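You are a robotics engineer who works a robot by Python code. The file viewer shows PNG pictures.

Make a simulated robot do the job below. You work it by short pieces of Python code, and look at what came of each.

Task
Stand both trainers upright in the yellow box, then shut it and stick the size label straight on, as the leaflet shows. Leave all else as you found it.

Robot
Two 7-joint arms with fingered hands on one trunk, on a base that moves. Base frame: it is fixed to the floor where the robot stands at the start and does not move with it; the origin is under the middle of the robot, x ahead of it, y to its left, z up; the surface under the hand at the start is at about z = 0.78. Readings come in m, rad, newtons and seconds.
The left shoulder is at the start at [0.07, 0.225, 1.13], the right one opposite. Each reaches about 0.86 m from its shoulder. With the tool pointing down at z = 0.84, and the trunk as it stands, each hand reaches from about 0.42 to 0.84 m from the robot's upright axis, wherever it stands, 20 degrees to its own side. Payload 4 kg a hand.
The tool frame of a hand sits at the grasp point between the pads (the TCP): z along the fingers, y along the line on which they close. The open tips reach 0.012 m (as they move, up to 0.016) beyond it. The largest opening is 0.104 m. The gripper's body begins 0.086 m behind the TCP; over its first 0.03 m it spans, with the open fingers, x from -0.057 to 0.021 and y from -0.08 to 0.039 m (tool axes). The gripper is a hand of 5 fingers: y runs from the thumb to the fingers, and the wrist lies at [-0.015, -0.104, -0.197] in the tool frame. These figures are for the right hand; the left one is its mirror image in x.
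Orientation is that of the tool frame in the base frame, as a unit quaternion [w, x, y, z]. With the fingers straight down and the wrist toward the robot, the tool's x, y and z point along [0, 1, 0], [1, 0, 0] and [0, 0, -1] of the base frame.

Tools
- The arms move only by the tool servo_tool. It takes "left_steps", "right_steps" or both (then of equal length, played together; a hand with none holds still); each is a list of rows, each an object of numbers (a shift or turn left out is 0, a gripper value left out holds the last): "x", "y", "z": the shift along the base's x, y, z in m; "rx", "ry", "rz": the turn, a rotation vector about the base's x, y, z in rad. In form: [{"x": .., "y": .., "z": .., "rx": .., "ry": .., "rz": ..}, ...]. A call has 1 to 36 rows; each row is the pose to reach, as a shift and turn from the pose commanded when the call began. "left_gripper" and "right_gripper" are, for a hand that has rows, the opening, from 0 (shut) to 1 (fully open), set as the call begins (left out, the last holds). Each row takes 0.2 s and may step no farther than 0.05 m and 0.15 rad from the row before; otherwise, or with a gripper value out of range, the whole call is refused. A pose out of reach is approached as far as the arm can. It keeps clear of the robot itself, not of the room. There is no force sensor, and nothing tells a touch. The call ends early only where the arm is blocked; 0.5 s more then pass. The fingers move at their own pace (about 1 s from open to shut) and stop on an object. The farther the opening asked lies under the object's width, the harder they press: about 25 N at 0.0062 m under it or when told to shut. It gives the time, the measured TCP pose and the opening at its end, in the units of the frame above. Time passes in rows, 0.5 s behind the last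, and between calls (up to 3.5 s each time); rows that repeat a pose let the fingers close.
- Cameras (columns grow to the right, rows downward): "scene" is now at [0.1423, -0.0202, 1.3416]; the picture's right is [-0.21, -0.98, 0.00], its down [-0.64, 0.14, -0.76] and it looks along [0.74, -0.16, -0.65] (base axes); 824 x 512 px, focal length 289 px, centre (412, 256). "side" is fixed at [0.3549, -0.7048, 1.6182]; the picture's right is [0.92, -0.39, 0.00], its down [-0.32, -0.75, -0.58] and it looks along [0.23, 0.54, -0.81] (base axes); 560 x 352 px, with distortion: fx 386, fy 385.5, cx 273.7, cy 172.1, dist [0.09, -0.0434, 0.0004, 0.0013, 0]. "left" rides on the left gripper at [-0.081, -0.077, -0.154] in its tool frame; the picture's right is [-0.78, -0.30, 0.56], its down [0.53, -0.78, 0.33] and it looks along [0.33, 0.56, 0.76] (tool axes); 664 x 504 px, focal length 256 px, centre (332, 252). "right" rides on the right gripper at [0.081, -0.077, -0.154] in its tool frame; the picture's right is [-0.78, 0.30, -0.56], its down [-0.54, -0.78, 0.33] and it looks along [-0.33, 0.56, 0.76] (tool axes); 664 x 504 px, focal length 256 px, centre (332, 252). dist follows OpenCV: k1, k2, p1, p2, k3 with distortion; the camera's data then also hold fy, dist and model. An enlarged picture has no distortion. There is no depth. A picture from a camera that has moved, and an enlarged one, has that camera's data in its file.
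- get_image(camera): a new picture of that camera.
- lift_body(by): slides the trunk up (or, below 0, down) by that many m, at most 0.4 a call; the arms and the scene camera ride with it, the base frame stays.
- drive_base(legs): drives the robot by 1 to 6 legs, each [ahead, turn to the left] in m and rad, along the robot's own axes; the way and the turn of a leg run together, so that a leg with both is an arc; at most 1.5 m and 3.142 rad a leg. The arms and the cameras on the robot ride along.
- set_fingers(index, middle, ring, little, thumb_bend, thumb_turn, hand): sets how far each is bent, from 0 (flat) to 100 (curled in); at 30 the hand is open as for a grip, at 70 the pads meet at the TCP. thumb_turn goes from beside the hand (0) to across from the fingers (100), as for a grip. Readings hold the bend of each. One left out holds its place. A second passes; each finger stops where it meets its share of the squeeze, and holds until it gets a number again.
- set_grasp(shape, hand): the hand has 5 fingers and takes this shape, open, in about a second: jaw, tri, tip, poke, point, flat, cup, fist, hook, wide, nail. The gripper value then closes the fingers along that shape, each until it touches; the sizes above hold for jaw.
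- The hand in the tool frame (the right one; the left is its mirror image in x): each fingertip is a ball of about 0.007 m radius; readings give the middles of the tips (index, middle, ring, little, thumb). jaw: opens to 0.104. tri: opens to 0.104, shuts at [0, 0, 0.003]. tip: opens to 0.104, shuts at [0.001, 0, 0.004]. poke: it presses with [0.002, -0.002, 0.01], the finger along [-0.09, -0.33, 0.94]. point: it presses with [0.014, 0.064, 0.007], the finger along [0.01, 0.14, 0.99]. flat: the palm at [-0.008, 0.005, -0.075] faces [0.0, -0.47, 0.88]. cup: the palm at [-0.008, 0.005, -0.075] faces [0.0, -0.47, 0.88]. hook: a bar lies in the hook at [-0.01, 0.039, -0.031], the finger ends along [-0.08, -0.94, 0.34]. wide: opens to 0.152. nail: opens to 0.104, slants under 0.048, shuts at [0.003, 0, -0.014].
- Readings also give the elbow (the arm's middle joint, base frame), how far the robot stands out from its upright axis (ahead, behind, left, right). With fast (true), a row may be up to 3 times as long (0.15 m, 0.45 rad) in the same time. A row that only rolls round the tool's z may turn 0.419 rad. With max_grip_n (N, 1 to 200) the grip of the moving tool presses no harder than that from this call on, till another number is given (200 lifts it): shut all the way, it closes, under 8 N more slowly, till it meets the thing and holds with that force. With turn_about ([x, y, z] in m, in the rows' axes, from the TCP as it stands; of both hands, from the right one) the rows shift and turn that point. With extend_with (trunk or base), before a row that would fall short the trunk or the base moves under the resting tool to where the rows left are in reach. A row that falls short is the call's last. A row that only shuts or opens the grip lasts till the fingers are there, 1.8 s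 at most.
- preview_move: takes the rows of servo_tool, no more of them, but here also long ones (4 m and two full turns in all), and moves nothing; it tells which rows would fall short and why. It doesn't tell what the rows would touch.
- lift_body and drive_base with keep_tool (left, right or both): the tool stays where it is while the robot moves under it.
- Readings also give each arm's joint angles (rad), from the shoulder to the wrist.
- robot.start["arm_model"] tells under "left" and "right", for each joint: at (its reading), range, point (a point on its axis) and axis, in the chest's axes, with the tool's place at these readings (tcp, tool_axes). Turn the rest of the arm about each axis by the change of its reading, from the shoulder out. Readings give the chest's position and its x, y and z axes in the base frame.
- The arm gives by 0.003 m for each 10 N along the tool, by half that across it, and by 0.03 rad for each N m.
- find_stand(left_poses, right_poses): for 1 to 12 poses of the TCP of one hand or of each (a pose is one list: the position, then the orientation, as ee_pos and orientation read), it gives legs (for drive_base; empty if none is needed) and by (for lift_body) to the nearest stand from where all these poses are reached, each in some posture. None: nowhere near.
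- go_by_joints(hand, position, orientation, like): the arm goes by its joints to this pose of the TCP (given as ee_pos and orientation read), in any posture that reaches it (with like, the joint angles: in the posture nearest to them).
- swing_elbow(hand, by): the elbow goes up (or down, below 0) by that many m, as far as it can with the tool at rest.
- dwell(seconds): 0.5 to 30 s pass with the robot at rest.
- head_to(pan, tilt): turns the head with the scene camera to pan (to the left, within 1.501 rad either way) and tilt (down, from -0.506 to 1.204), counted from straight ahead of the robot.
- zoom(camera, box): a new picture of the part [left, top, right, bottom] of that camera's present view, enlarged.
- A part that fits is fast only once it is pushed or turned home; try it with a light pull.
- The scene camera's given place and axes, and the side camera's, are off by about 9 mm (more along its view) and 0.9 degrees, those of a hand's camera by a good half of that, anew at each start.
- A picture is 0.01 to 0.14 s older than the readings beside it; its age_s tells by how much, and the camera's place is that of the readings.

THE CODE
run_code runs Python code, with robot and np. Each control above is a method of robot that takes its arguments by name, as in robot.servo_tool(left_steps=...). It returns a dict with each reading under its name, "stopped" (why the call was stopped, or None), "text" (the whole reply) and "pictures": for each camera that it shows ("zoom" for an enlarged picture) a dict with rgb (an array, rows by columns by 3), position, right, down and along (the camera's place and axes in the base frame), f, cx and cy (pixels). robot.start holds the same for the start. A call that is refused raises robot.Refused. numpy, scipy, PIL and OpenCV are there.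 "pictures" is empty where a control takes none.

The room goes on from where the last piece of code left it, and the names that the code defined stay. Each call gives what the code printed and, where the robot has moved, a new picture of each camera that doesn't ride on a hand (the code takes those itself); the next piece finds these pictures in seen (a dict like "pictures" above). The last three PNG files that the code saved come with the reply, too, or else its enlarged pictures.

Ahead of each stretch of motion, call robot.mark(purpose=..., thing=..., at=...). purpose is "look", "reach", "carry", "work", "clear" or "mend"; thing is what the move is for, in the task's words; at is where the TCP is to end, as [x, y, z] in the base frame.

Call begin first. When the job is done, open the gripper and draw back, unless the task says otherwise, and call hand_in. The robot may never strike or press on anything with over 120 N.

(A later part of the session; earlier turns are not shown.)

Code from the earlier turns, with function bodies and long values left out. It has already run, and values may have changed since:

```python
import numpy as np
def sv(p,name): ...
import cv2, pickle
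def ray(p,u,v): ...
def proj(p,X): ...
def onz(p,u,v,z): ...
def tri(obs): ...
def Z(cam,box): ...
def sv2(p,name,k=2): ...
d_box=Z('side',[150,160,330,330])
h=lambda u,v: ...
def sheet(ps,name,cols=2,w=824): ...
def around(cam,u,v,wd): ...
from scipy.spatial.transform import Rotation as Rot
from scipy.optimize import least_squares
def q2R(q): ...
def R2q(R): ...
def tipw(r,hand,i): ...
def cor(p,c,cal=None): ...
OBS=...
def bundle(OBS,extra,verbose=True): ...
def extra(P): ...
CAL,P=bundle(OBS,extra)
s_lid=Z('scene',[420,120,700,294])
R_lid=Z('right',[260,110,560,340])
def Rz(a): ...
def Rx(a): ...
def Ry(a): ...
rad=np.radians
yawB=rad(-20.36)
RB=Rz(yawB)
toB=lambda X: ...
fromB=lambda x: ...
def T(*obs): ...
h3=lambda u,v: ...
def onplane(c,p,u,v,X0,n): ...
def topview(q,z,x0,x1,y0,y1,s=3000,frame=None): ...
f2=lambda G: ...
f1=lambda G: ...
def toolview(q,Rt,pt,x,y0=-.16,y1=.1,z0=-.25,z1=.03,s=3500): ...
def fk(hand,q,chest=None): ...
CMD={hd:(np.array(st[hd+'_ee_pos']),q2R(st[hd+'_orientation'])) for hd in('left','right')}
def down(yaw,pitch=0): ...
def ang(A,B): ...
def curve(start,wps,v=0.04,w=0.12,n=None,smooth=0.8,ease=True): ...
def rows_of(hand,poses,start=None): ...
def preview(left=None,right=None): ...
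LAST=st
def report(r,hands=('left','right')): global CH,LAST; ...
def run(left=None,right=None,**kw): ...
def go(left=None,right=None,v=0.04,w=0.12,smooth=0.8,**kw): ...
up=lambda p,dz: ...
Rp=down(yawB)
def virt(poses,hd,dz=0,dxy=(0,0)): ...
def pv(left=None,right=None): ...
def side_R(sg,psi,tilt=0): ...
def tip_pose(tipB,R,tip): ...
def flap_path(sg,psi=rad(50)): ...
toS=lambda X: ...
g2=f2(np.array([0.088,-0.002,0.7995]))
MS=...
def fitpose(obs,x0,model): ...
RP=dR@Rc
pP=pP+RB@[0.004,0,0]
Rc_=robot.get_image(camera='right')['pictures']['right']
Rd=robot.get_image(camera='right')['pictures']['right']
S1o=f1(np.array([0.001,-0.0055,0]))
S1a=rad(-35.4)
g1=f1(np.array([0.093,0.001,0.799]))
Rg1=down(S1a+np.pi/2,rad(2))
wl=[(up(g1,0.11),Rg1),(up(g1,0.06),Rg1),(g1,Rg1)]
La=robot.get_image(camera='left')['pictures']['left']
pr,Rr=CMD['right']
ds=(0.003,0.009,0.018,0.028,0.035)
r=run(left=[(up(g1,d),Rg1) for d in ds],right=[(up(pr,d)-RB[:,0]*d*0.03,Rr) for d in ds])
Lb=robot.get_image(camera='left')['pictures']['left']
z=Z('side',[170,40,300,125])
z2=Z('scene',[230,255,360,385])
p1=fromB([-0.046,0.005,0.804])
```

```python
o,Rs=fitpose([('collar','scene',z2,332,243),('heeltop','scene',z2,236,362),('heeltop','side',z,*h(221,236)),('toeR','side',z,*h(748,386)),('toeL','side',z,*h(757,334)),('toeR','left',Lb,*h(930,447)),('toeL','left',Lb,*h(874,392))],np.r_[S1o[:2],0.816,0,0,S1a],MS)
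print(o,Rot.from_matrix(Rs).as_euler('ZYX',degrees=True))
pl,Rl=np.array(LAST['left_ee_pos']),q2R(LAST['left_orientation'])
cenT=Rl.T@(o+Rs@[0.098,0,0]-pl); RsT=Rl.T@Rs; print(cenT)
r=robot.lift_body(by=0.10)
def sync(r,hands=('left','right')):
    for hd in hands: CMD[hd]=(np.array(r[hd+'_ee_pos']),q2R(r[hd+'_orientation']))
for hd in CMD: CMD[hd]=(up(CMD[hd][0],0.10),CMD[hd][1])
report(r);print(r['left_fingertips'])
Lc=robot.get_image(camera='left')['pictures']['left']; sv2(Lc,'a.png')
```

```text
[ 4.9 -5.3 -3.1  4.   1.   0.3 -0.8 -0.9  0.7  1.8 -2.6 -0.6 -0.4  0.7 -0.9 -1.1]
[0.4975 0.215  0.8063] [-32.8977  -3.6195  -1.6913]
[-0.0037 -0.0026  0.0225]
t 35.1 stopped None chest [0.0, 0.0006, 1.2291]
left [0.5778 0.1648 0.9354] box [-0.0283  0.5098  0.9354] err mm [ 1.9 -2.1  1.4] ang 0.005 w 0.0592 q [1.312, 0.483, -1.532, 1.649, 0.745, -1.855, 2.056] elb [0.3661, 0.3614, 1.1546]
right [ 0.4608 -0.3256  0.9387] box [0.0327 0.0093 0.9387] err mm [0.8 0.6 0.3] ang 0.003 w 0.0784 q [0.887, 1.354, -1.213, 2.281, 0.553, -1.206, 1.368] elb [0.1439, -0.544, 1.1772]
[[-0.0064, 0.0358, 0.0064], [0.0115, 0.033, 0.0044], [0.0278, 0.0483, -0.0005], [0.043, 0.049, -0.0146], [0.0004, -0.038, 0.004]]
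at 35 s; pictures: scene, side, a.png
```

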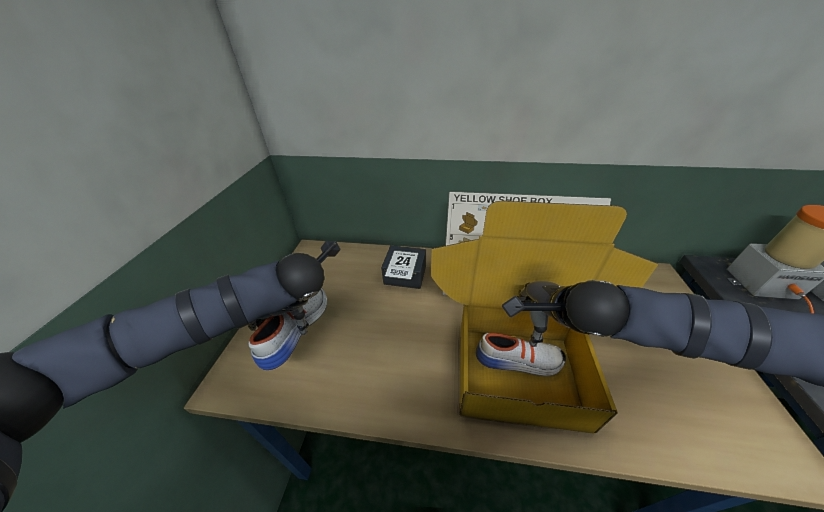

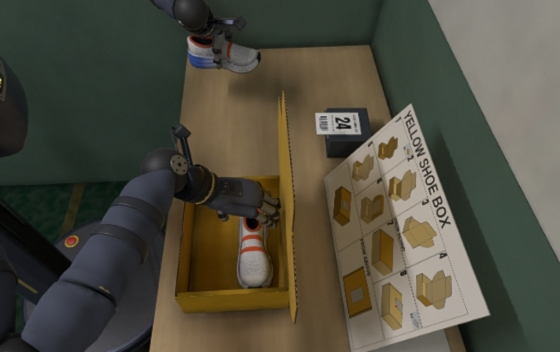

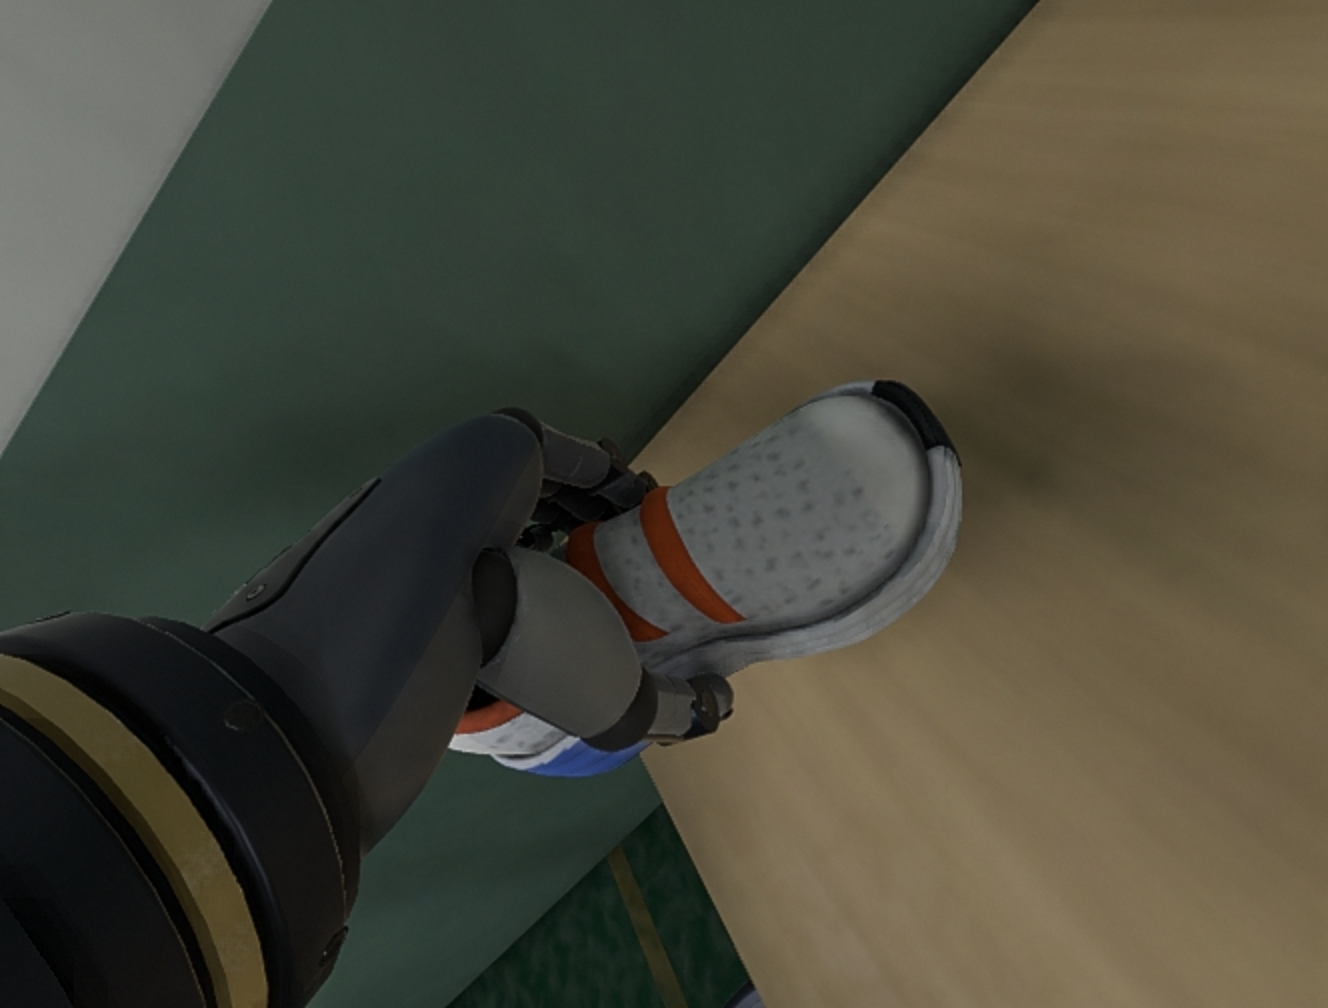

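```python
H_=rad(-30)
Rp1=down(yawB-rad(2.5),rad(2))
pre=virt([(fromB([-0.046,0.005,0.945]),Rp1)],H_)
print(pre[0][0])
robot.mark(purpose='carry',thing='left trainer',at=fromB([-0.046,0.005,0.804]).tolist())
wl=pre; wr=[(fromB([0.015,-0.01,0.975]),down(rad(-18))),(fromB([-0.005,-0.06,1.01]),down(rad(-25),rad(10)))]
pv(left=wl,right=wr)
r=go(left=wl,right=wr,v=0.03,w=0.1)
print(r['left_fingertips'])
if r['left_gripper_width']>0.054:
    r=robot.drive_base(legs=[[0.0,float(H_)]]); print(r['text'])
    sync(r);report(r)
Ld=robot.get_image(camera='left')['pictures']['left']; sv2(Ld,'a.png')
z=Z('side',[150,160,330,330]); sv2(z,'b.png')
```

```text
[ 0.485 -0.069  0.945]
    right hand would fall short: row 2 (row 2: joint 4 at its end (1 is at the shoulder); short by 0.006 m and 0.017 rad; the last pose is in reach with the trunk moved by 0.05 m; with extend_with the robot looks for a place from which the rows are in reach)
t 37.5 stopped None chest [-0.0, -0.0003, 1.2321]
left [ 0.4894 -0.065   0.9464] box [-0.0312  0.2636  0.9464] err mm [4.4 4.  1.4] ang 0.026 w 0.0591 q [1.34, 0.115, -1.632, 1.784, 0.667, -1.705, 1.794] elb [0.3918, 0.2428, 1.1565]
right [ 0.4064 -0.3733  1.0062] box [-0.0018 -0.0543  1.0062] err mm [ 5.   4.2 -3.8] ang 0.025 w 0.0784 q [0.922, 1.639, -1.15, 2.508, 0.599, -1.272, 1.513] elb [0.0725, -0.5562, 1.244]
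time: 37.5
left_ee_pos: [0.4894, -0.065, 0.9464]
left_orientation: [0.011, 0.652, 0.758, 0.014]
left_gripper_width: 0.0591
left_shape: fingers
left_bend: [47.0, 50.0, 39.0, 39.0, 46.0, 100.0]
left_fingertips: [[-0.0064, 0.0358, 0.0064], [0.0115, 0.033, 0.0044], [0.0278, 0.0483, -0.0005], [0.043, 0.049, -0.0146], [0.0004, -0.038, 0.004]]
left_joint angles: [1.34, 0.115, -1.632, 1.784, 0.667, -1.705, 1.794]
left_elbow: [0.3918, 0.2428, 1.1565]
right_ee_pos: [0.4064, -0.3733, 1.0062]
right_orientation: [0.065, 0.837, 0.541, 0.04]
right_gripper_width: 0.0784
right_shape: fingers
right_bend: [37.0, 39.0, 39.0, 40.0, 43.0, 99.0]
right_fingertips: [[0.006, 0.0489, 0.004], [-0.0111, 0.0476, 0.0045], [-0.0275, 0.047, -0.0004], [-0.043, 0.0481, -0.0141], [0.0005, -0.0439, 0.0031]]
right_joint angles: [0.922, 1.639, -1.15, 2.508, 0.599, -1.272, 1.513]
right_elbow: [0.0725, -0.5562, 1.244]
right hand out of reach, approached as far as the arm can: row 9 (row 9: joint 4 at its end (1 is at the shoulder); short by 0.007 m and 0.017 rad)
left joints allow a turn about the tool's z of: [4.189, -1.396]
right joints allow a turn about the tool's z of: [0.698, -0.873]
trunk travel left (down, up): [-0.725, 0.215]
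robot x, y, heading: [-0.0001, -0.0026, -0.001]
stands out: [0.553, 0.27, 0.308, 0.624]
chest position: [-0.0, -0.0003, 1.2321]
chest axes: [[1.0, 0.0, -0.0003], [0.0, 1.0, -0.0001], [0.0003, 0.0001, 1.0]]
head pan, tilt: [-0.215, 0.712]
[[-0.0064, 0.0358, 0.0064], [0.0115, 0.033, 0.0044], [0.0278, 0.0483, -0.0005], [0.043, 0.049, -0.0146], [0.0004, -0.038, 0.004]]
time: 39.8
left_ee_pos: [0.3939, -0.2968, 0.9458]
left_orientation: [0.014, 0.824, 0.567, 0.011]
left_gripper_width: 0.059
left_shape: fingers
left_bend: [47.0, 50.0, 39.0, 39.0, 46.0, 100.0]
left_fingertips: [[-0.0064, 0.0358, 0.0064], [0.0115, 0.033, 0.0044], [0.0278, 0.0483, -0.0005], [0.043, 0.049, -0.0146], [0.0004, -0.038, 0.004]]
left_joint angles: [1.339, 0.119, -1.63, 1.787, 0.667, -1.707, 1.796]
left_elbow: [0.4623, 0.0198, 1.1519]
right_ee_pos: [0.1699, -0.5236, 1.0064]
right_orientation: [0.073, 0.948, 0.308, 0.023]
right_gripper_width: 0.0784
right_shape: fingers
right_bend: [37.0, 39.0, 39.0, 40.0, 43.0, 99.0]
right_fingertips: [[0.006, 0.0489, 0.004], [-0.0111, 0.0476, 0.0045], [-0.0275, 0.047, -0.0004], [-0.043, 0.0481, -0.0141], [0.0005, -0.0439, 0.0031]]
right_joint angles: [0.922, 1.639, -1.148, 2.508, 0.6, -1.274, 1.511]
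right_elbow: [-0.2123, -0.5211, 1.2394]
trunk travel left (down, up): [-0.726, 0.214]
robot x, y, heading: [0.001, 0.0004, -0.516]
stands out: [0.552, 0.27, 0.308, 0.625]
chest position: [-0.0004, -0.0008, 1.2321]
chest axes: [[0.8697, -0.4936, -0.0001], [0.4936, 0.8697, 0.0004], [-0.0001, -0.0004, 1.0]]
head pan, tilt: [-0.215, 0.712]
t 39.8 stopped None chest [-0.0004, -0.0008, 1.2321]
left [ 0.3939 -0.2968  0.9458] box [-0.0401  0.013   0.9458] err mm [0. 0. 0.] ang 0.0 w 0.059 q [1.339, 0.119, -1.63, 1.787, 0.667, -1.707, 1.796] elb [0.4623, 0.0198, 1.1519]
right [ 0.1699 -0.5236  1.0064] box [-0.1712 -0.2775  1.0064] err mm [0. 0. 0.] ang 0.0 w 0.0784 q [0.922, 1.639, -1.148, 2.508, 0.6, -1.274, 1.511] elb [-0.2123, -0.5211, 1.2394]
at 40 s; pictures: scene, side, a.png, b.png
```

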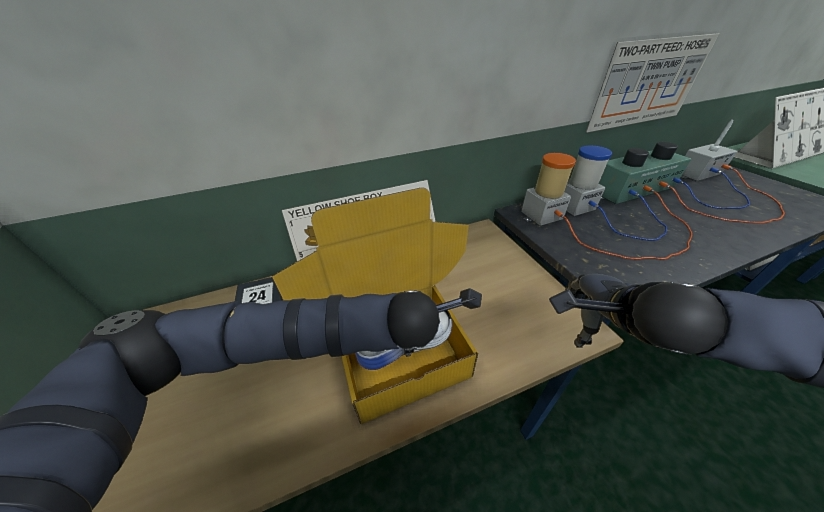

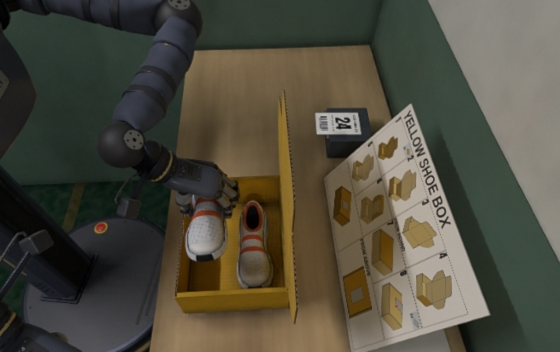

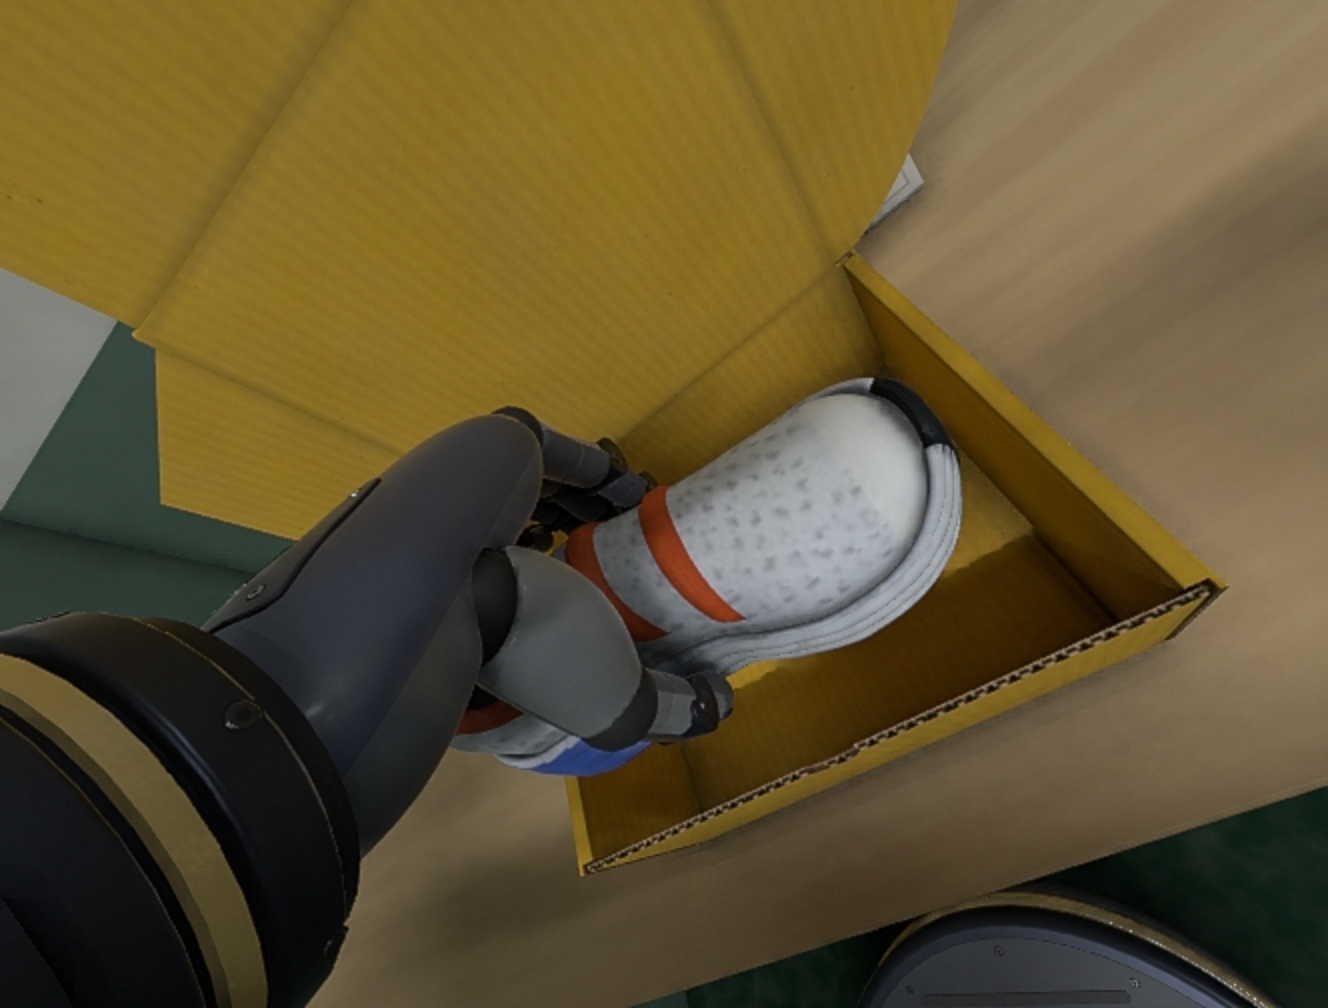

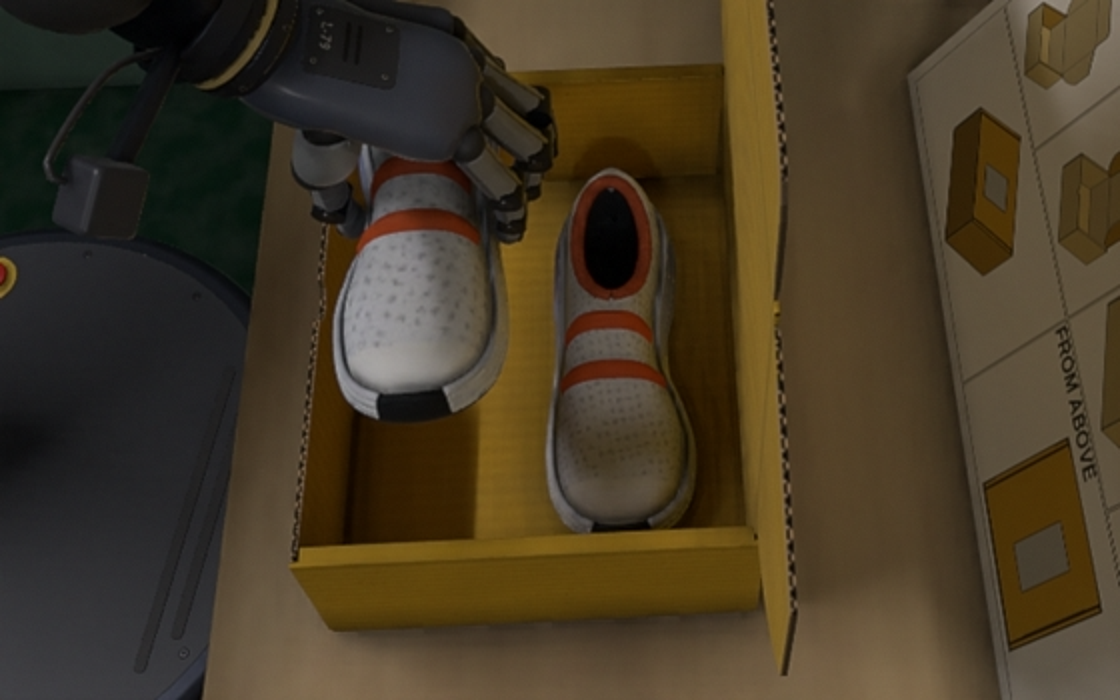

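```python
q=cor(Ld,'left')
for k in('FLo','FRo','BRo','FRi','BRi'): print(k,proj(q,P[k])[0]*2+.5)
ds_=cor(z,'side')
print('first heeltop',toB(onz(ds_,*h(611,171),0.785+0.0684)),'collar',toB(onz(ds_,*h(611,297),0.785+0.0694)),'toe',toB(onz(ds_,*h(620,523),0.785+0.029)))
print('first front edge',[toB(onz(ds_,*h(u,v),0.79)) for u,v in((546,450),(553,340),(556,260))])
s2=Z('scene',[330,280,490,430]);sv2(s2,'a.png')
o,Rs=fitpose([('toeR','side',z,*h(381,392)),('toeL','side',z,*h(441,388)),('toeR','left',Ld,*h(928,446)),('toeL','left',Ld,*h(874,391))],np.r_[fromB([-0.045,0.1,0.92]),0,0,yawB-np.pi/2],MS)
for k,a,b in(('toeR',(381,392),(928,446)),('toeL',(441,388),(874,391))):
    X,e=T(('side',z,*h(*a)),('left',Ld,*h(*b)));print(k,toB(X),e)
pl,Rl=CMD['left']
print('pred',[toB(pl+Rl@(cenT+RsT@(np.array(MS[k])-[0.098,0,0]))) for k in('toeR','toeL','heeltop')])
```

```text
FLo [587.976 887.605]
FRo [1259.5341  588.9843]
BRo [859.6372 244.7908]
FRi [1213.8548  591.4182]
BRi [850.8978 259.3382]
first heeltop [0.0404 0.088  0.8534] collar [0.0393 0.0099 0.8544] toe [ 0.0403 -0.0975  0.814 ]
first front edge [array([ 0.0003, -0.0474,  0.79  ]), array([0.0038, 0.0171, 0.79  ]), array([0.0052, 0.0676, 0.79  ])]
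[ 2.2 -1.7  0.1 -1.9  1.8  0.   2.2  0.3 -0.   0. ]
toeR [-0.056  -0.0853  0.9659] [2.1 2.1]
toeL [-0.0305 -0.0843  0.9647] [1.8 1.8]
pred [array([-0.0501, -0.0821,  0.9579]), array([-0.0261, -0.0813,  0.9573]), array([-0.0434,  0.1068,  0.9859])]
at 40 s; pictures: a.png
```

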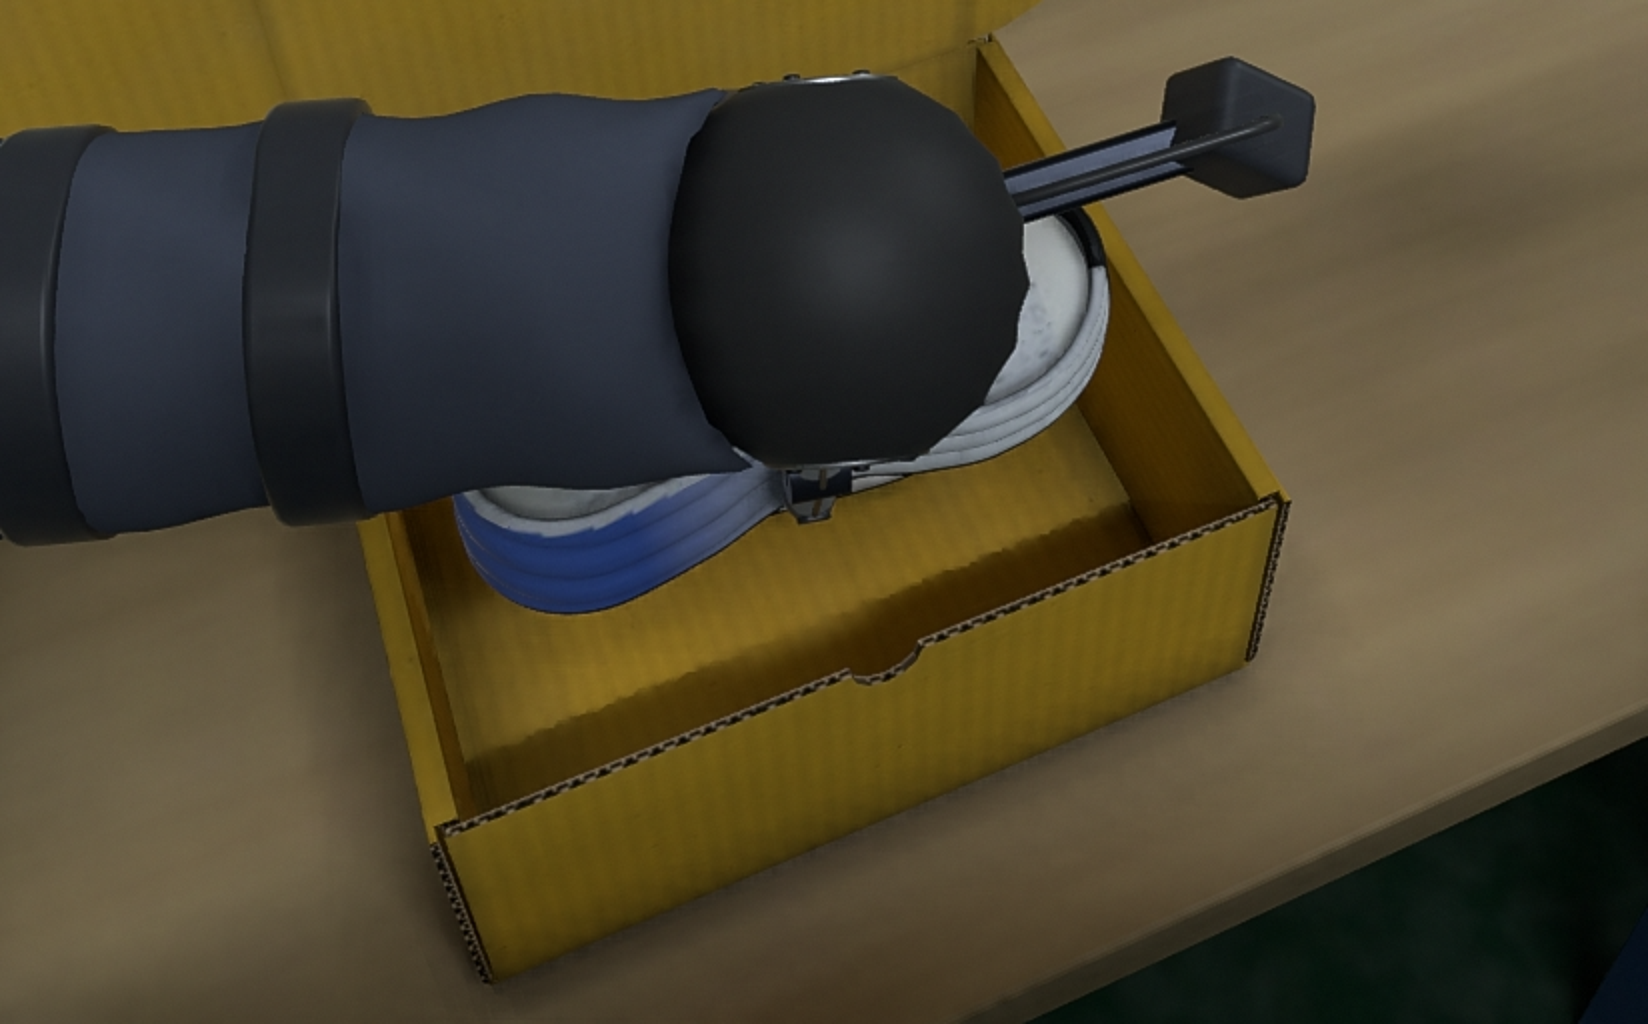

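```python
q=cor(s2,'scene')
for k in('FLo','FRo','BRo','FRi','BRi','FRB'): print(k,proj(q,P[k])[0]*2+.5)
OBS['FLo']+=[('scene',s2,*h(431,846)),('left',Ld,*h(582,876))]
OBS['FRo']+=[('scene',s2,*h(1291,500)),('left',Ld,*h(1227,586))]
OBS['BRo']+=[('scene',s2,*h(992,35)),('left',Ld,*h(855,250))]
OBS['BRi']+=[('scene',s2,*h(976,48)),('left',Ld,*h(845,264))]
OBS['FRB']+=[('scene',s2,*h(1252,661))]
OBS['lidL']=[('scene',s_lid,*h(392,412)),('right',R_lid,*h(603,385)),('left',Ld,*h(133,333))]
OBS['toeR']=[('side',z,*h(381,392)),('left',Ld,*h(928,446)),('scene',s2,*h(1090,267))]
CAL,P=bundle(OBS,extra)
for k in('FLi','FRi','BLi','BRi','toeR','lidL'): print(k,toB(P[k]))
```

```text
FLo [439.9989 839.446 ]
FRo [1298.8478  494.2966]
BRo [999.8817  27.5772]
FRi [1268.7817  494.0807]
BRi [985.0415  40.5716]
FRB [1260.6627  657.5121]
28.6344401734166 {'scene': array([ 0.0035, -0.002 ,  0.0109,  0.0091, -0.019 ,  0.0182]), 'side': array([ 0.0019, -0.0082,  0.0068, -0.0032, -0.0003, -0.006 ]), 'left': array([-0.0036,  0.0011, -0.0054, -0.0001,  0.0039,  0.0126]), 'right': array([ 0.0064, -0.0013,  0.0094,  0.0086, -0.0035, -0.0008])}
FLi [ 0.3758 -0.1671  0.8867] [0.2 0.1 0.1]
FLo [ 0.3745 -0.1575  0.886 ] [0.2 0.2 0.5 0.6]
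FRo [ 0.2822 -0.4094  0.8874] [0.4 0.3 0.5 0.5]
FRi [ 0.2888 -0.4033  0.8867] [0.2 0.2]
BLi [ 0.5704 -0.2384  0.8872] [0.7 0.4 1. ]
BRi [ 0.4836 -0.4749  0.8869] [0.7 0.3 0.6 0.8 0.5]
BRo [ 0.4831 -0.4825  0.8889] [0.7 0.9 1.4 0.5 1.2]
FRB [ 0.283  -0.4099  0.7841] [0.4 0.5 0.4]
thR [ 0.3987 -0.2227  1.0685] [0.3 0.6 0.8]
thL [0.5476 0.1127 1.0123] [0.9 0.8 1. ]
lTL [ 0.8581 -0.1049  0.8575] [0.3 0.4 0.3 0.5]
lTR [ 0.8284 -0.1745  0.8577] [0. 0. 0.]
lBR [ 0.7231 -0.1296  0.8573] [0.6 0.3 0.4 0.1]
lBL [ 0.7531 -0.06    0.8573] [0.4 0.4 0.1 0. ]
flapLtop [ 0.6026 -0.1543  1.056 ] [0.3 0.1 0.4]
flapLlow [ 0.6026 -0.1543  0.9774] [0.3 0.3]
collar2 [ 0.5139 -0.0447  0.854 ] [0.6 1.2 0.6 0.9]
str2a [ 0.5102 -0.091   0.8169] [0.4 0.2 0.4]
str2b [ 0.5003 -0.0702  0.8234] [0.6 0.4 0.6]
toe1 [0.6579 0.1072 0.8165] [0.1 0.6 0.5 0.8]
lidL [ 0.5729 -0.2427  1.0954] [0.1 0.  0.1]
toeR [ 0.3461 -0.3826  0.9654] [0.1 0.4 0.3]
FLi [-0.1022  0.1283  0.8867]
FRi [-0.1016 -0.1234  0.8867]
BLi [0.1051 0.1292 0.8872]
BRi [ 0.106  -0.1228  0.8869]
toeR [-0.055  -0.0841  0.9654]
lidL [0.1089 0.126  1.0954]
at 40 s; pictures: none, as the robot has not moved
```

```python
OB=(P['FLi']+P['FRi']+P['BLi']+P['BRi'])/4;OB[2]=0
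ew=(P['FRi']-P['FLi']+P['BRi']-P['BLi'])/2;yawB=np.arctan2(ew[1],ew[0])+np.pi/2;RB=Rz(yawB);print(OB,np.degrees(yawB))
ds_=cor(z,'side');print([toB(onz(ds_,*h(u,v),0.792)) for u,v in((546,450),(553,340),(556,260))])
pl,Rl=CMD['left'];print(toB(pl))
Rq=RB@Rx(rad(4))@RB.T@Rl
p1=fromB([-0.0475,0.002,0.807])
robot.mark(purpose='carry',thing='left trainer',at=p1.tolist())
c=curve(CMD['left'],[(up(p1,0.11),Rq),(up(p1,0.010),Rq)],v=0.024)+[(up(p1,0.004),Rq),(p1,Rq)]
r=run(left=c);print(r['left_fingertips'])
Le=robot.get_image(camera='left')['pictures']['left']; sv2(Le,'a.png')
z=Z('side',[150,160,330,330]); sv2(z,'b.png')
```

```text
[ 0.4296 -0.3209  0.    ] -20.189202647926013
[array([ 0.0008, -0.0469,  0.792 ]), array([0.0041, 0.0171, 0.792 ]), array([0.0055, 0.0672, 0.792 ])]
[-0.0419  0.0103  0.9458]
t 41.9 stopped None chest [-0.0002, -0.0008, 1.2298]
left [ 0.3856 -0.3015  0.8071] box [-0.048   0.003   0.8071] err mm [-0.1  1.2  0.1] ang 0.003 w 0.0587 q [1.145, 0.014, -1.827, 1.515, 0.496, -1.539, 1.841] elb [0.4241, -0.0005, 1.0884]
[[-0.0064, 0.0358, 0.0064], [0.0115, 0.033, 0.0044], [0.0278, 0.0483, -0.0005], [0.043, 0.049, -0.0146], [0.0004, -0.038, 0.004]]
at 42 s; pictures: scene, side, a.png, b.png
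```

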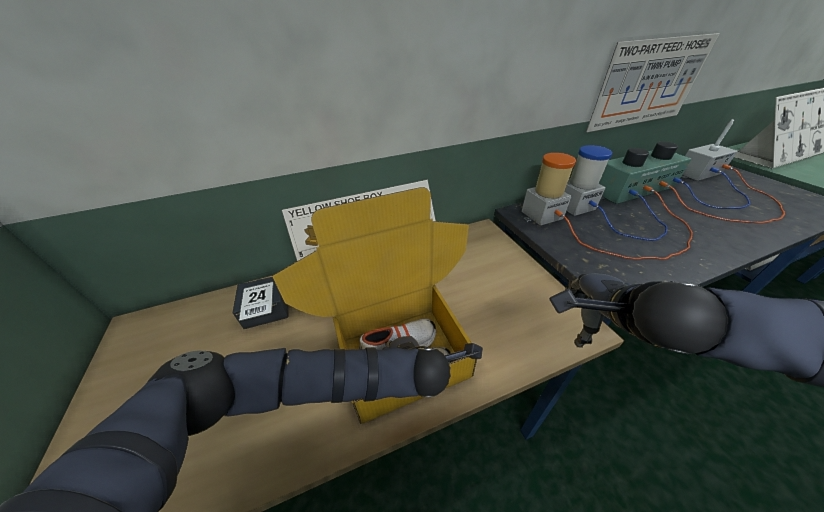

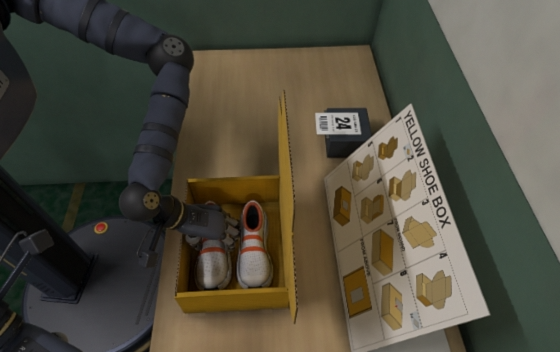

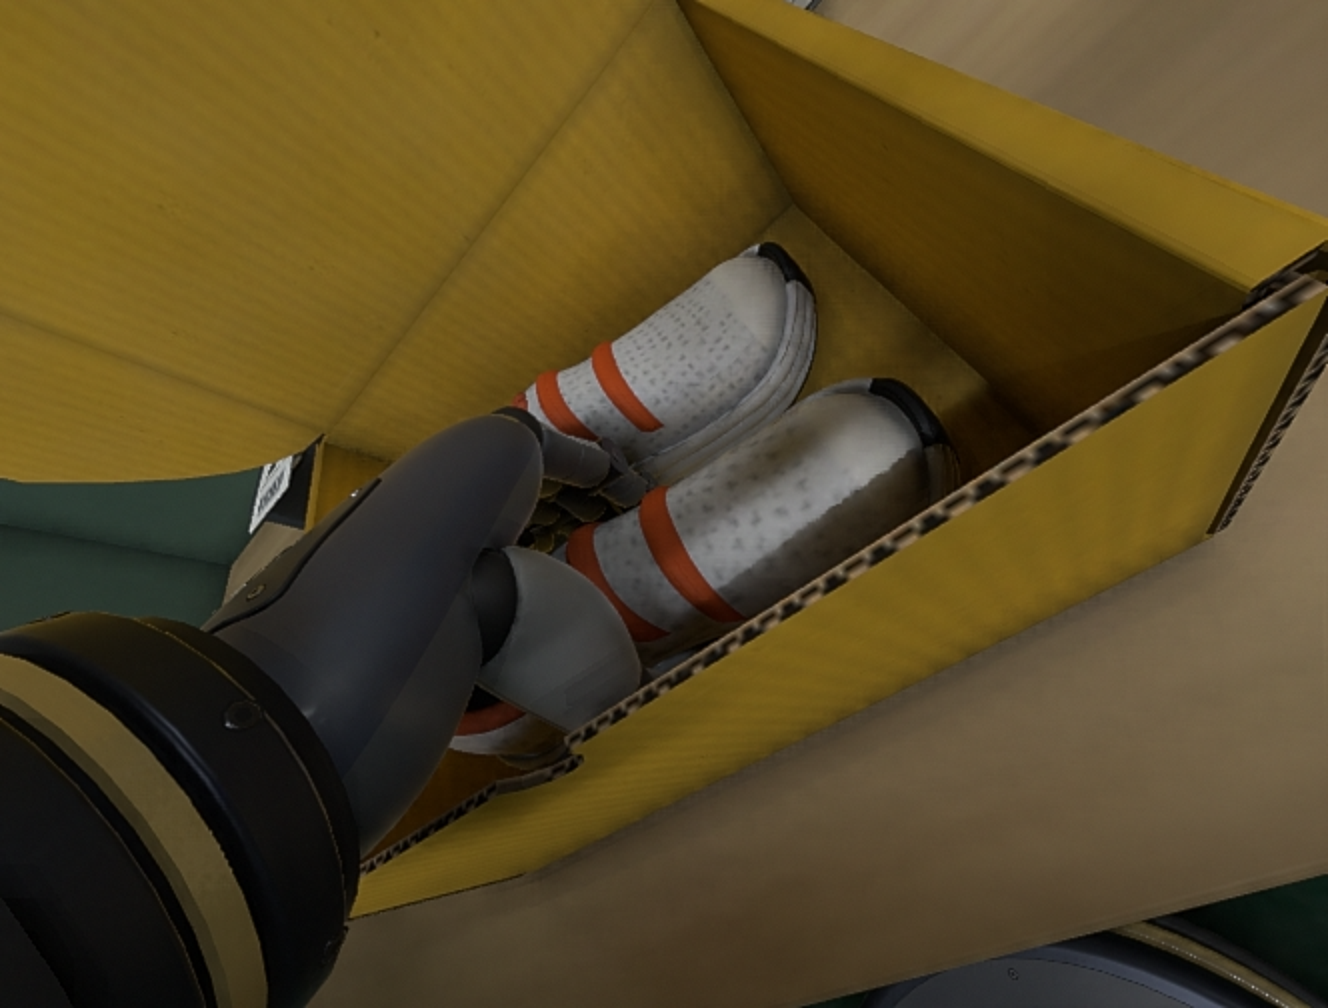

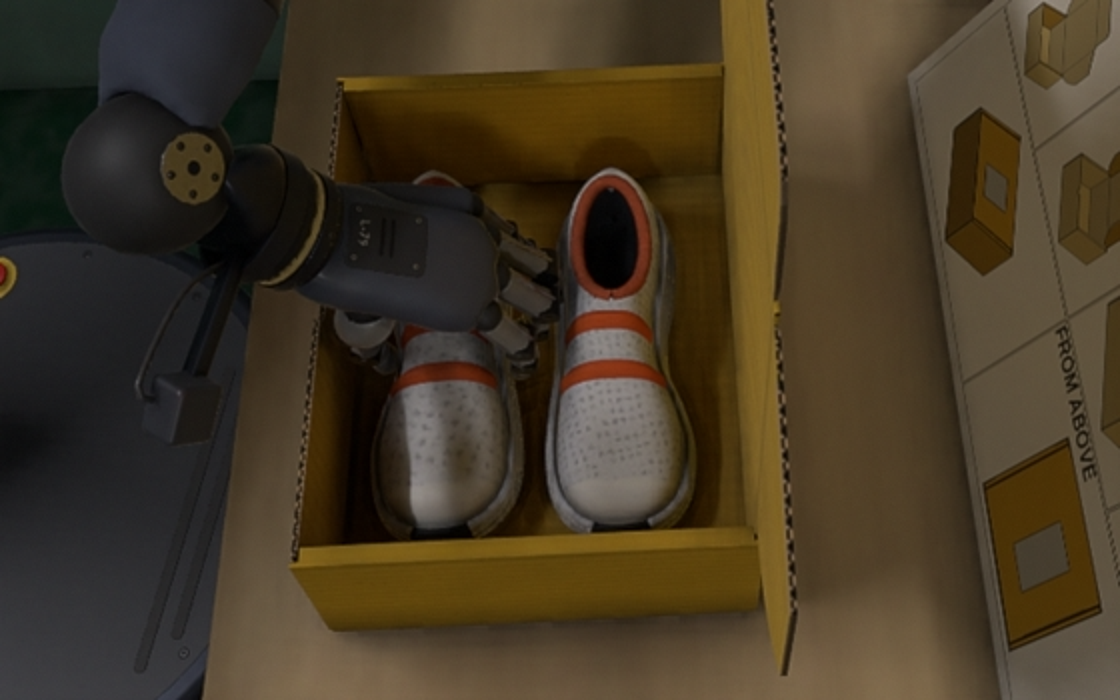

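```python
p1=fromB([-0.0415,0.003,0.806])
robot.mark(purpose='carry',thing='left trainer',at=p1.tolist())
r=run(left=[((CMD['left'][0]+p1)/2,Rq),(p1,Rq)])
robot.mark(purpose='clear',thing='left trainer',at=up(p1,0.13).tolist())
r=robot.set_fingers(hand='left',index=43,middle=45,thumb_bend=41);report(r,['left']);print(r['left_fingertips'],r['left_bend'])
z=Z('side',[150,160,330,330]); sv2(z,'b.png')
Rh=robot.get_image(camera='right')['pictures']['right']; sv2(Rh,'a.png')
```

```text
t 42.8 stopped None chest [-0.0002, -0.0008, 1.2297]
left [ 0.392  -0.3028  0.8053] box [-0.0416  0.004   0.8053] err mm [ 0.3  1.  -0.7] ang 0.003 w 0.0587 q [1.147, 0.016, -1.826, 1.501, 0.492, -1.525, 1.833] elb [0.4231, -0.0002, 1.089]
t 44.2 stopped None chest [0.0001, -0.0009, 1.2297]
left [ 0.3922 -0.3028  0.8051] box [-0.0414  0.0041  0.8051] err mm [ 0.5  1.  -0.9] ang 0.004 w 0.0712 q [1.147, 0.017, -1.824, 1.501, 0.496, -1.524, 1.829] elb [0.4254, 0.0021, 1.0899]
[[-0.0058, 0.0415, 0.0049], [0.0107, 0.0389, 0.004], [0.0276, 0.0462, 0.0005], [0.043, 0.049, -0.0146], [0.0018, -0.044, 0.001]] [43.0, 46.0, 39.0, 39.0, 43.0, 100.0]
at 44 s; pictures: scene, side, b.png, a.png
```

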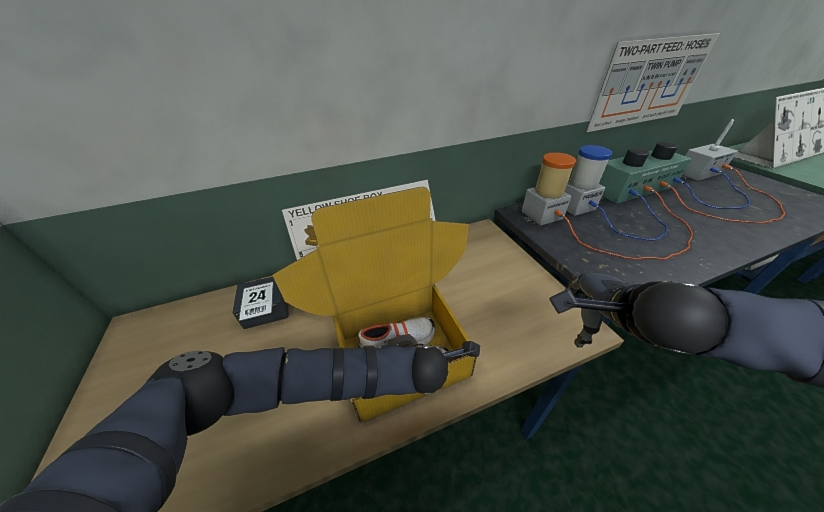

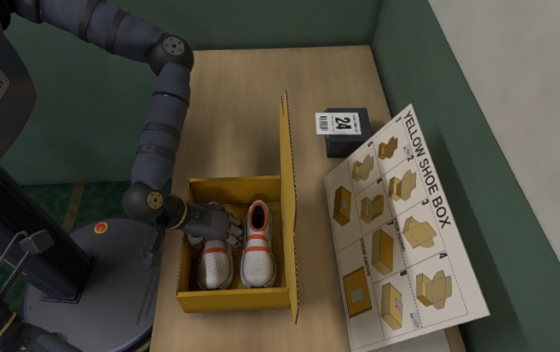

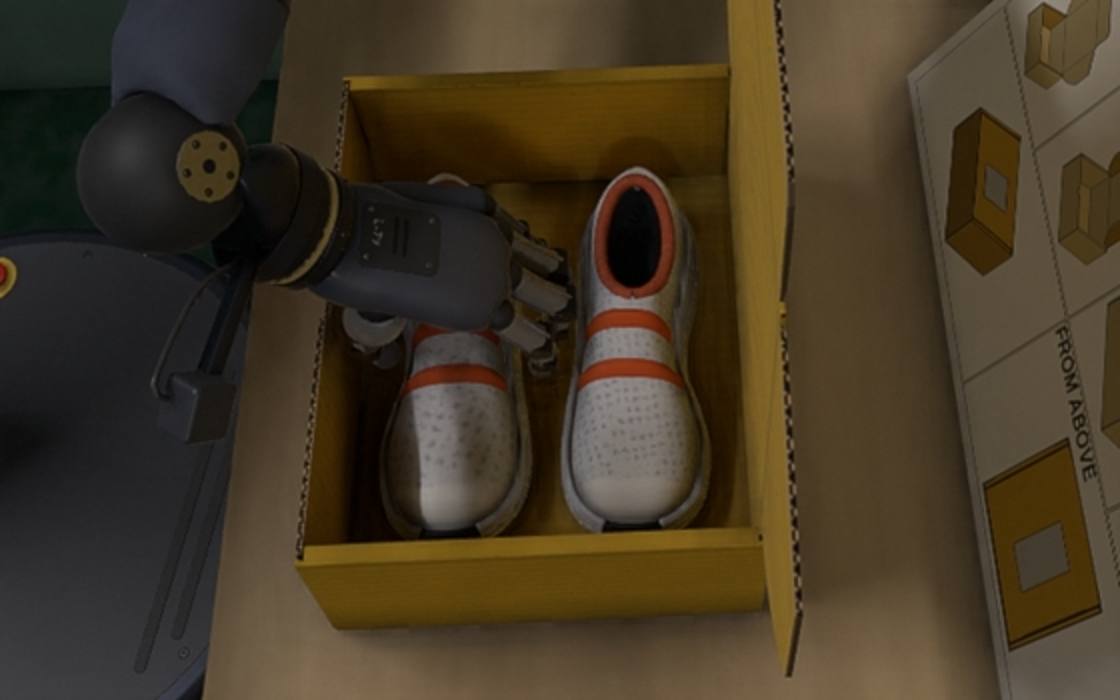

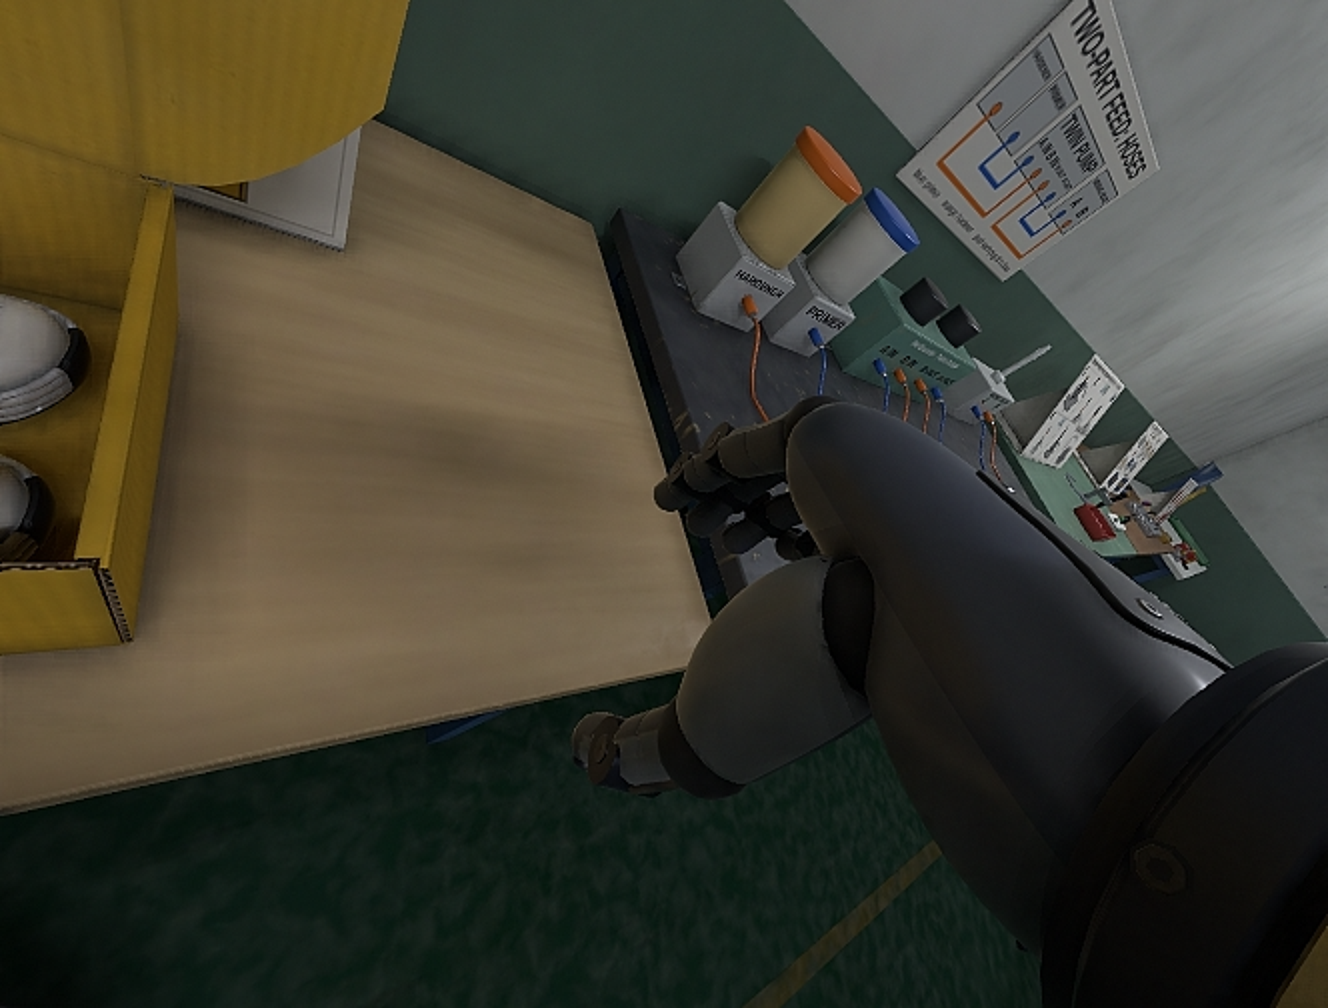

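```python
MB={k:toB(P[k]) for k in('FLi','FRi','BLi','BRi','FLo','FRo','BRo','FRB')}
print(MB)
def fitbox(obs,setit=True):
    global OB,yawB,RB
    def f(x):
        out=[]
        for k,c,p,u,v in obs:
            q=cor(p,c);X=np.r_[x[:2],0]+Rz(x[2])@MB[k];zz=(X-q['position'])@q['along']
            out+=list((proj(q,X)[0]-[u,v])/p['f']*zz*1000)
        return np.array(out)
    s=least_squares(f,np.r_[OB[:2],yawB]);print('res',np.round(s.fun,1),'shift',toB(np.r_[s.x[:2],0]),'yaw',np.degrees(s.x[2]))
    if setit: OB=np.r_[s.x[:2],0];yawB=s.x[2];RB=Rz(yawB)
# shift from old/new side pictures by template matching
def track(old,new,u,v,rr=14,sr=40):
    a=cv2.cvtColor(old['rgb'],cv2.COLOR_RGB2GRAY);b=cv2.cvtColor(new['rgb'],cv2.COLOR_RGB2GRAY)
    u0,v0=int(round(u)),int(round(v));t=a[v0-rr:v0+rr+1,u0-rr:u0+rr+1]
    l,tp=max(u0-sr,0),max(v0-sr,0);m=cv2.matchTemplate(b[tp:v0+sr+1,l:u0+sr+1],t,cv2.TM_CCOEFF_NORMED)
    j,i=np.unravel_index(m.argmax(),m.shape)
    sub=lambda a,b,c:0.5*(a-c)/(a-2*b+c)
    return u-u0+l+i+rr+sub(*m[j,i-1:i+2]),v-v0+tp+j+rr+sub(*m[j-1:j+2,i]),m.max()
obs=[]
for k in('FLo','FRo','BRi','FRB'):
    u,v=proj(cor(d_box,'side'),P[k])[0];t=track(d_box,z,u,v,10,25);print(k,u,v,t);obs.append((k,'side',z,t[0],t[1]))
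fitbox(obs)
TIPR=np.array([0.006,0.059,0.003]);TIPL=np.array([-0.006,0.059,0.003])
Rtk=RB@down(0,rad(38))
Rbr=side_R(1,rad(50))
XL,ZT,LT=0.108,1.096,0.08
def tuck_tip(phi):
    u=np.array([-np.sin(phi),np.cos(phi)]);n=np.array([np.cos(phi),np.sin(phi)])
    a=rad(33);off=0.009*np.array([np.sin(a),np.cos(a)])+0.02*np.array([np.cos(a),-np.sin(a)])
    t=np.array([XL,ZT])+LT*u+off if phi<rad(57) else np.array([XL,ZT])+(LT-0.02)*u+0.009*n
    return [t[0],-0.012,t[1]]
wl=[(up(p1,0.06),Rq),(up(p1,0.13),Rq),tip_pose([0.03,0.10,1.0],side_R(1,rad(65),rad(35)),TIPL),tip_pose([0.075,0.085,1.025],Rbr,TIPL),tip_pose([0.098,0.085,1.025],Rbr,TIPL)]
wr=[tip_pose([-0.06,-0.20,1.12],RB@down(rad(-10),rad(25)),TIPR),tip_pose([0.05,-0.06,1.205],Rtk,TIPR),tip_pose([0.14,-0.012,1.21],Rtk,TIPR),tip_pose([0.14,-0.012,1.185],Rtk,TIPR)]
pv(left=wl,right=wr+[tip_pose(tuck_tip(rad(a)),Rtk,TIPR) for a in(0,30,60,90,120,135)])
```

```text
{'FLi': array([-0.1036,  0.1258,  0.8867]), 'FRi': array([-0.1038, -0.126 ,  0.8867]), 'BLi': array([0.1036, 0.1261, 0.8872]), 'BRi': array([ 0.1038, -0.1259,  0.8869]), 'FLo': array([-0.1082,  0.1343,  0.886 ]), 'FRo': array([-0.1078, -0.1339,  0.8874]), 'BRo': array([ 0.106 , -0.1332,  0.8889]), 'FRB': array([-0.1069, -0.1342,  0.7841])}
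FLo 168.71919862148437 39.266195175654545 (np.float64(174.36909294840964), np.float64(45.54749142885889), np.float32(0.73092294))
FRo 144.19387528379423 282.04014398976034 (np.float64(146.4360900976227), np.float64(281.0063519224412), np.float32(0.65954787))
Traceback (most recent call last):
  File "code34", line 24, in <module>
    u,v=proj(cor(d_box,'side'),P[k])[0];t=track(d_box,z,u,v,10,25);print(k,u,v,t);obs.append((k,'side',z,t[0],t[1]))
                                          ~~~~~^^^^^^^^^^^^^^^^^^^
  File "code34", line 21, in track
    return u-u0+l+i+rr+sub(*m[j,i-1:i+2]),v-v0+tp+j+rr+sub(*m[j-1:j+2,i]),m.max()
                       ~~~^^^^^^^^^^^^^^^
TypeError: track.<locals>.<lambda>() missing 1 required positional argument: 'c'
at 44 s; pictures: none, as the robot has not moved
```

```python
obs=[]
for k,d in{'FLo':(3.3,-0.7),'FRo':(2.4,-1.3),'FRB':(2.5,-1.3),'BLi':(3,-0.5)}.items():
    u,v=proj(cor(d_box,'side'),P[k])[0];obs.append((k,'side',z,u+d[0],v+d[1]))
fitbox(obs)
TIPR=np.array([0.006,0.059,0.003]);TIPL=np.array([-0.006,0.059,0.003])
Rtk=RB@down(0,rad(38))
Rbr=side_R(1,rad(50))
XL,ZT,LT=0.108,1.096,0.08
def tuck_tip(phi):
    u=np.array([-np.sin(phi),np.cos(phi)]);n=np.array([np.cos(phi),np.sin(phi)])
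    a=rad(33);off=0.009*np.array([np.sin(a),np.cos(a)])+0.02*np.array([np.cos(a),-np.sin(a)])
    t=np.array([XL,ZT])+LT*u+off if phi<rad(57) else np.array([XL,ZT])+(LT-0.02)*u+0.009*n
    return [t[0],-0.012,t[1]]
wl=[(up(p1,0.06),Rq),(up(p1,0.13),Rq),tip_pose([0.03,0.10,1.0],side_R(1,rad(65),rad(35)),TIPL),tip_pose([0.075,0.085,1.025],Rbr,TIPL),tip_pose([0.098,0.085,1.025],Rbr,TIPL)]
wr=[tip_pose([-0.06,-0.20,1.12],RB@down(rad(-10),rad(25)),TIPR),tip_pose([0.05,-0.06,1.205],Rtk,TIPR),tip_pose([0.14,-0.012,1.21],Rtk,TIPR),tip_pose([0.14,-0.012,1.185],Rtk,TIPR)]
pv(left=wl,right=wr+[tip_pose(tuck_tip(rad(a)),Rtk,TIPR) for a in(0,30,60,90,120,135)])
```

```text
res [-0.2 -0.3  0.3 -0.  -0.1  0.1  0.   0.2] shift [0.0028 0.0007 0.    ] yaw -20.417194445161083
    right hand would fall short: row 1, 2 (row 1: joint 4 at its end (1 is at the shoulder); short by 0.134 m and 0.471 rad; another posture of the arm reaches the last pose; with extend_with the robot looks for a place from which the rows are in reach)
at 44 s; pictures: scene, side
```

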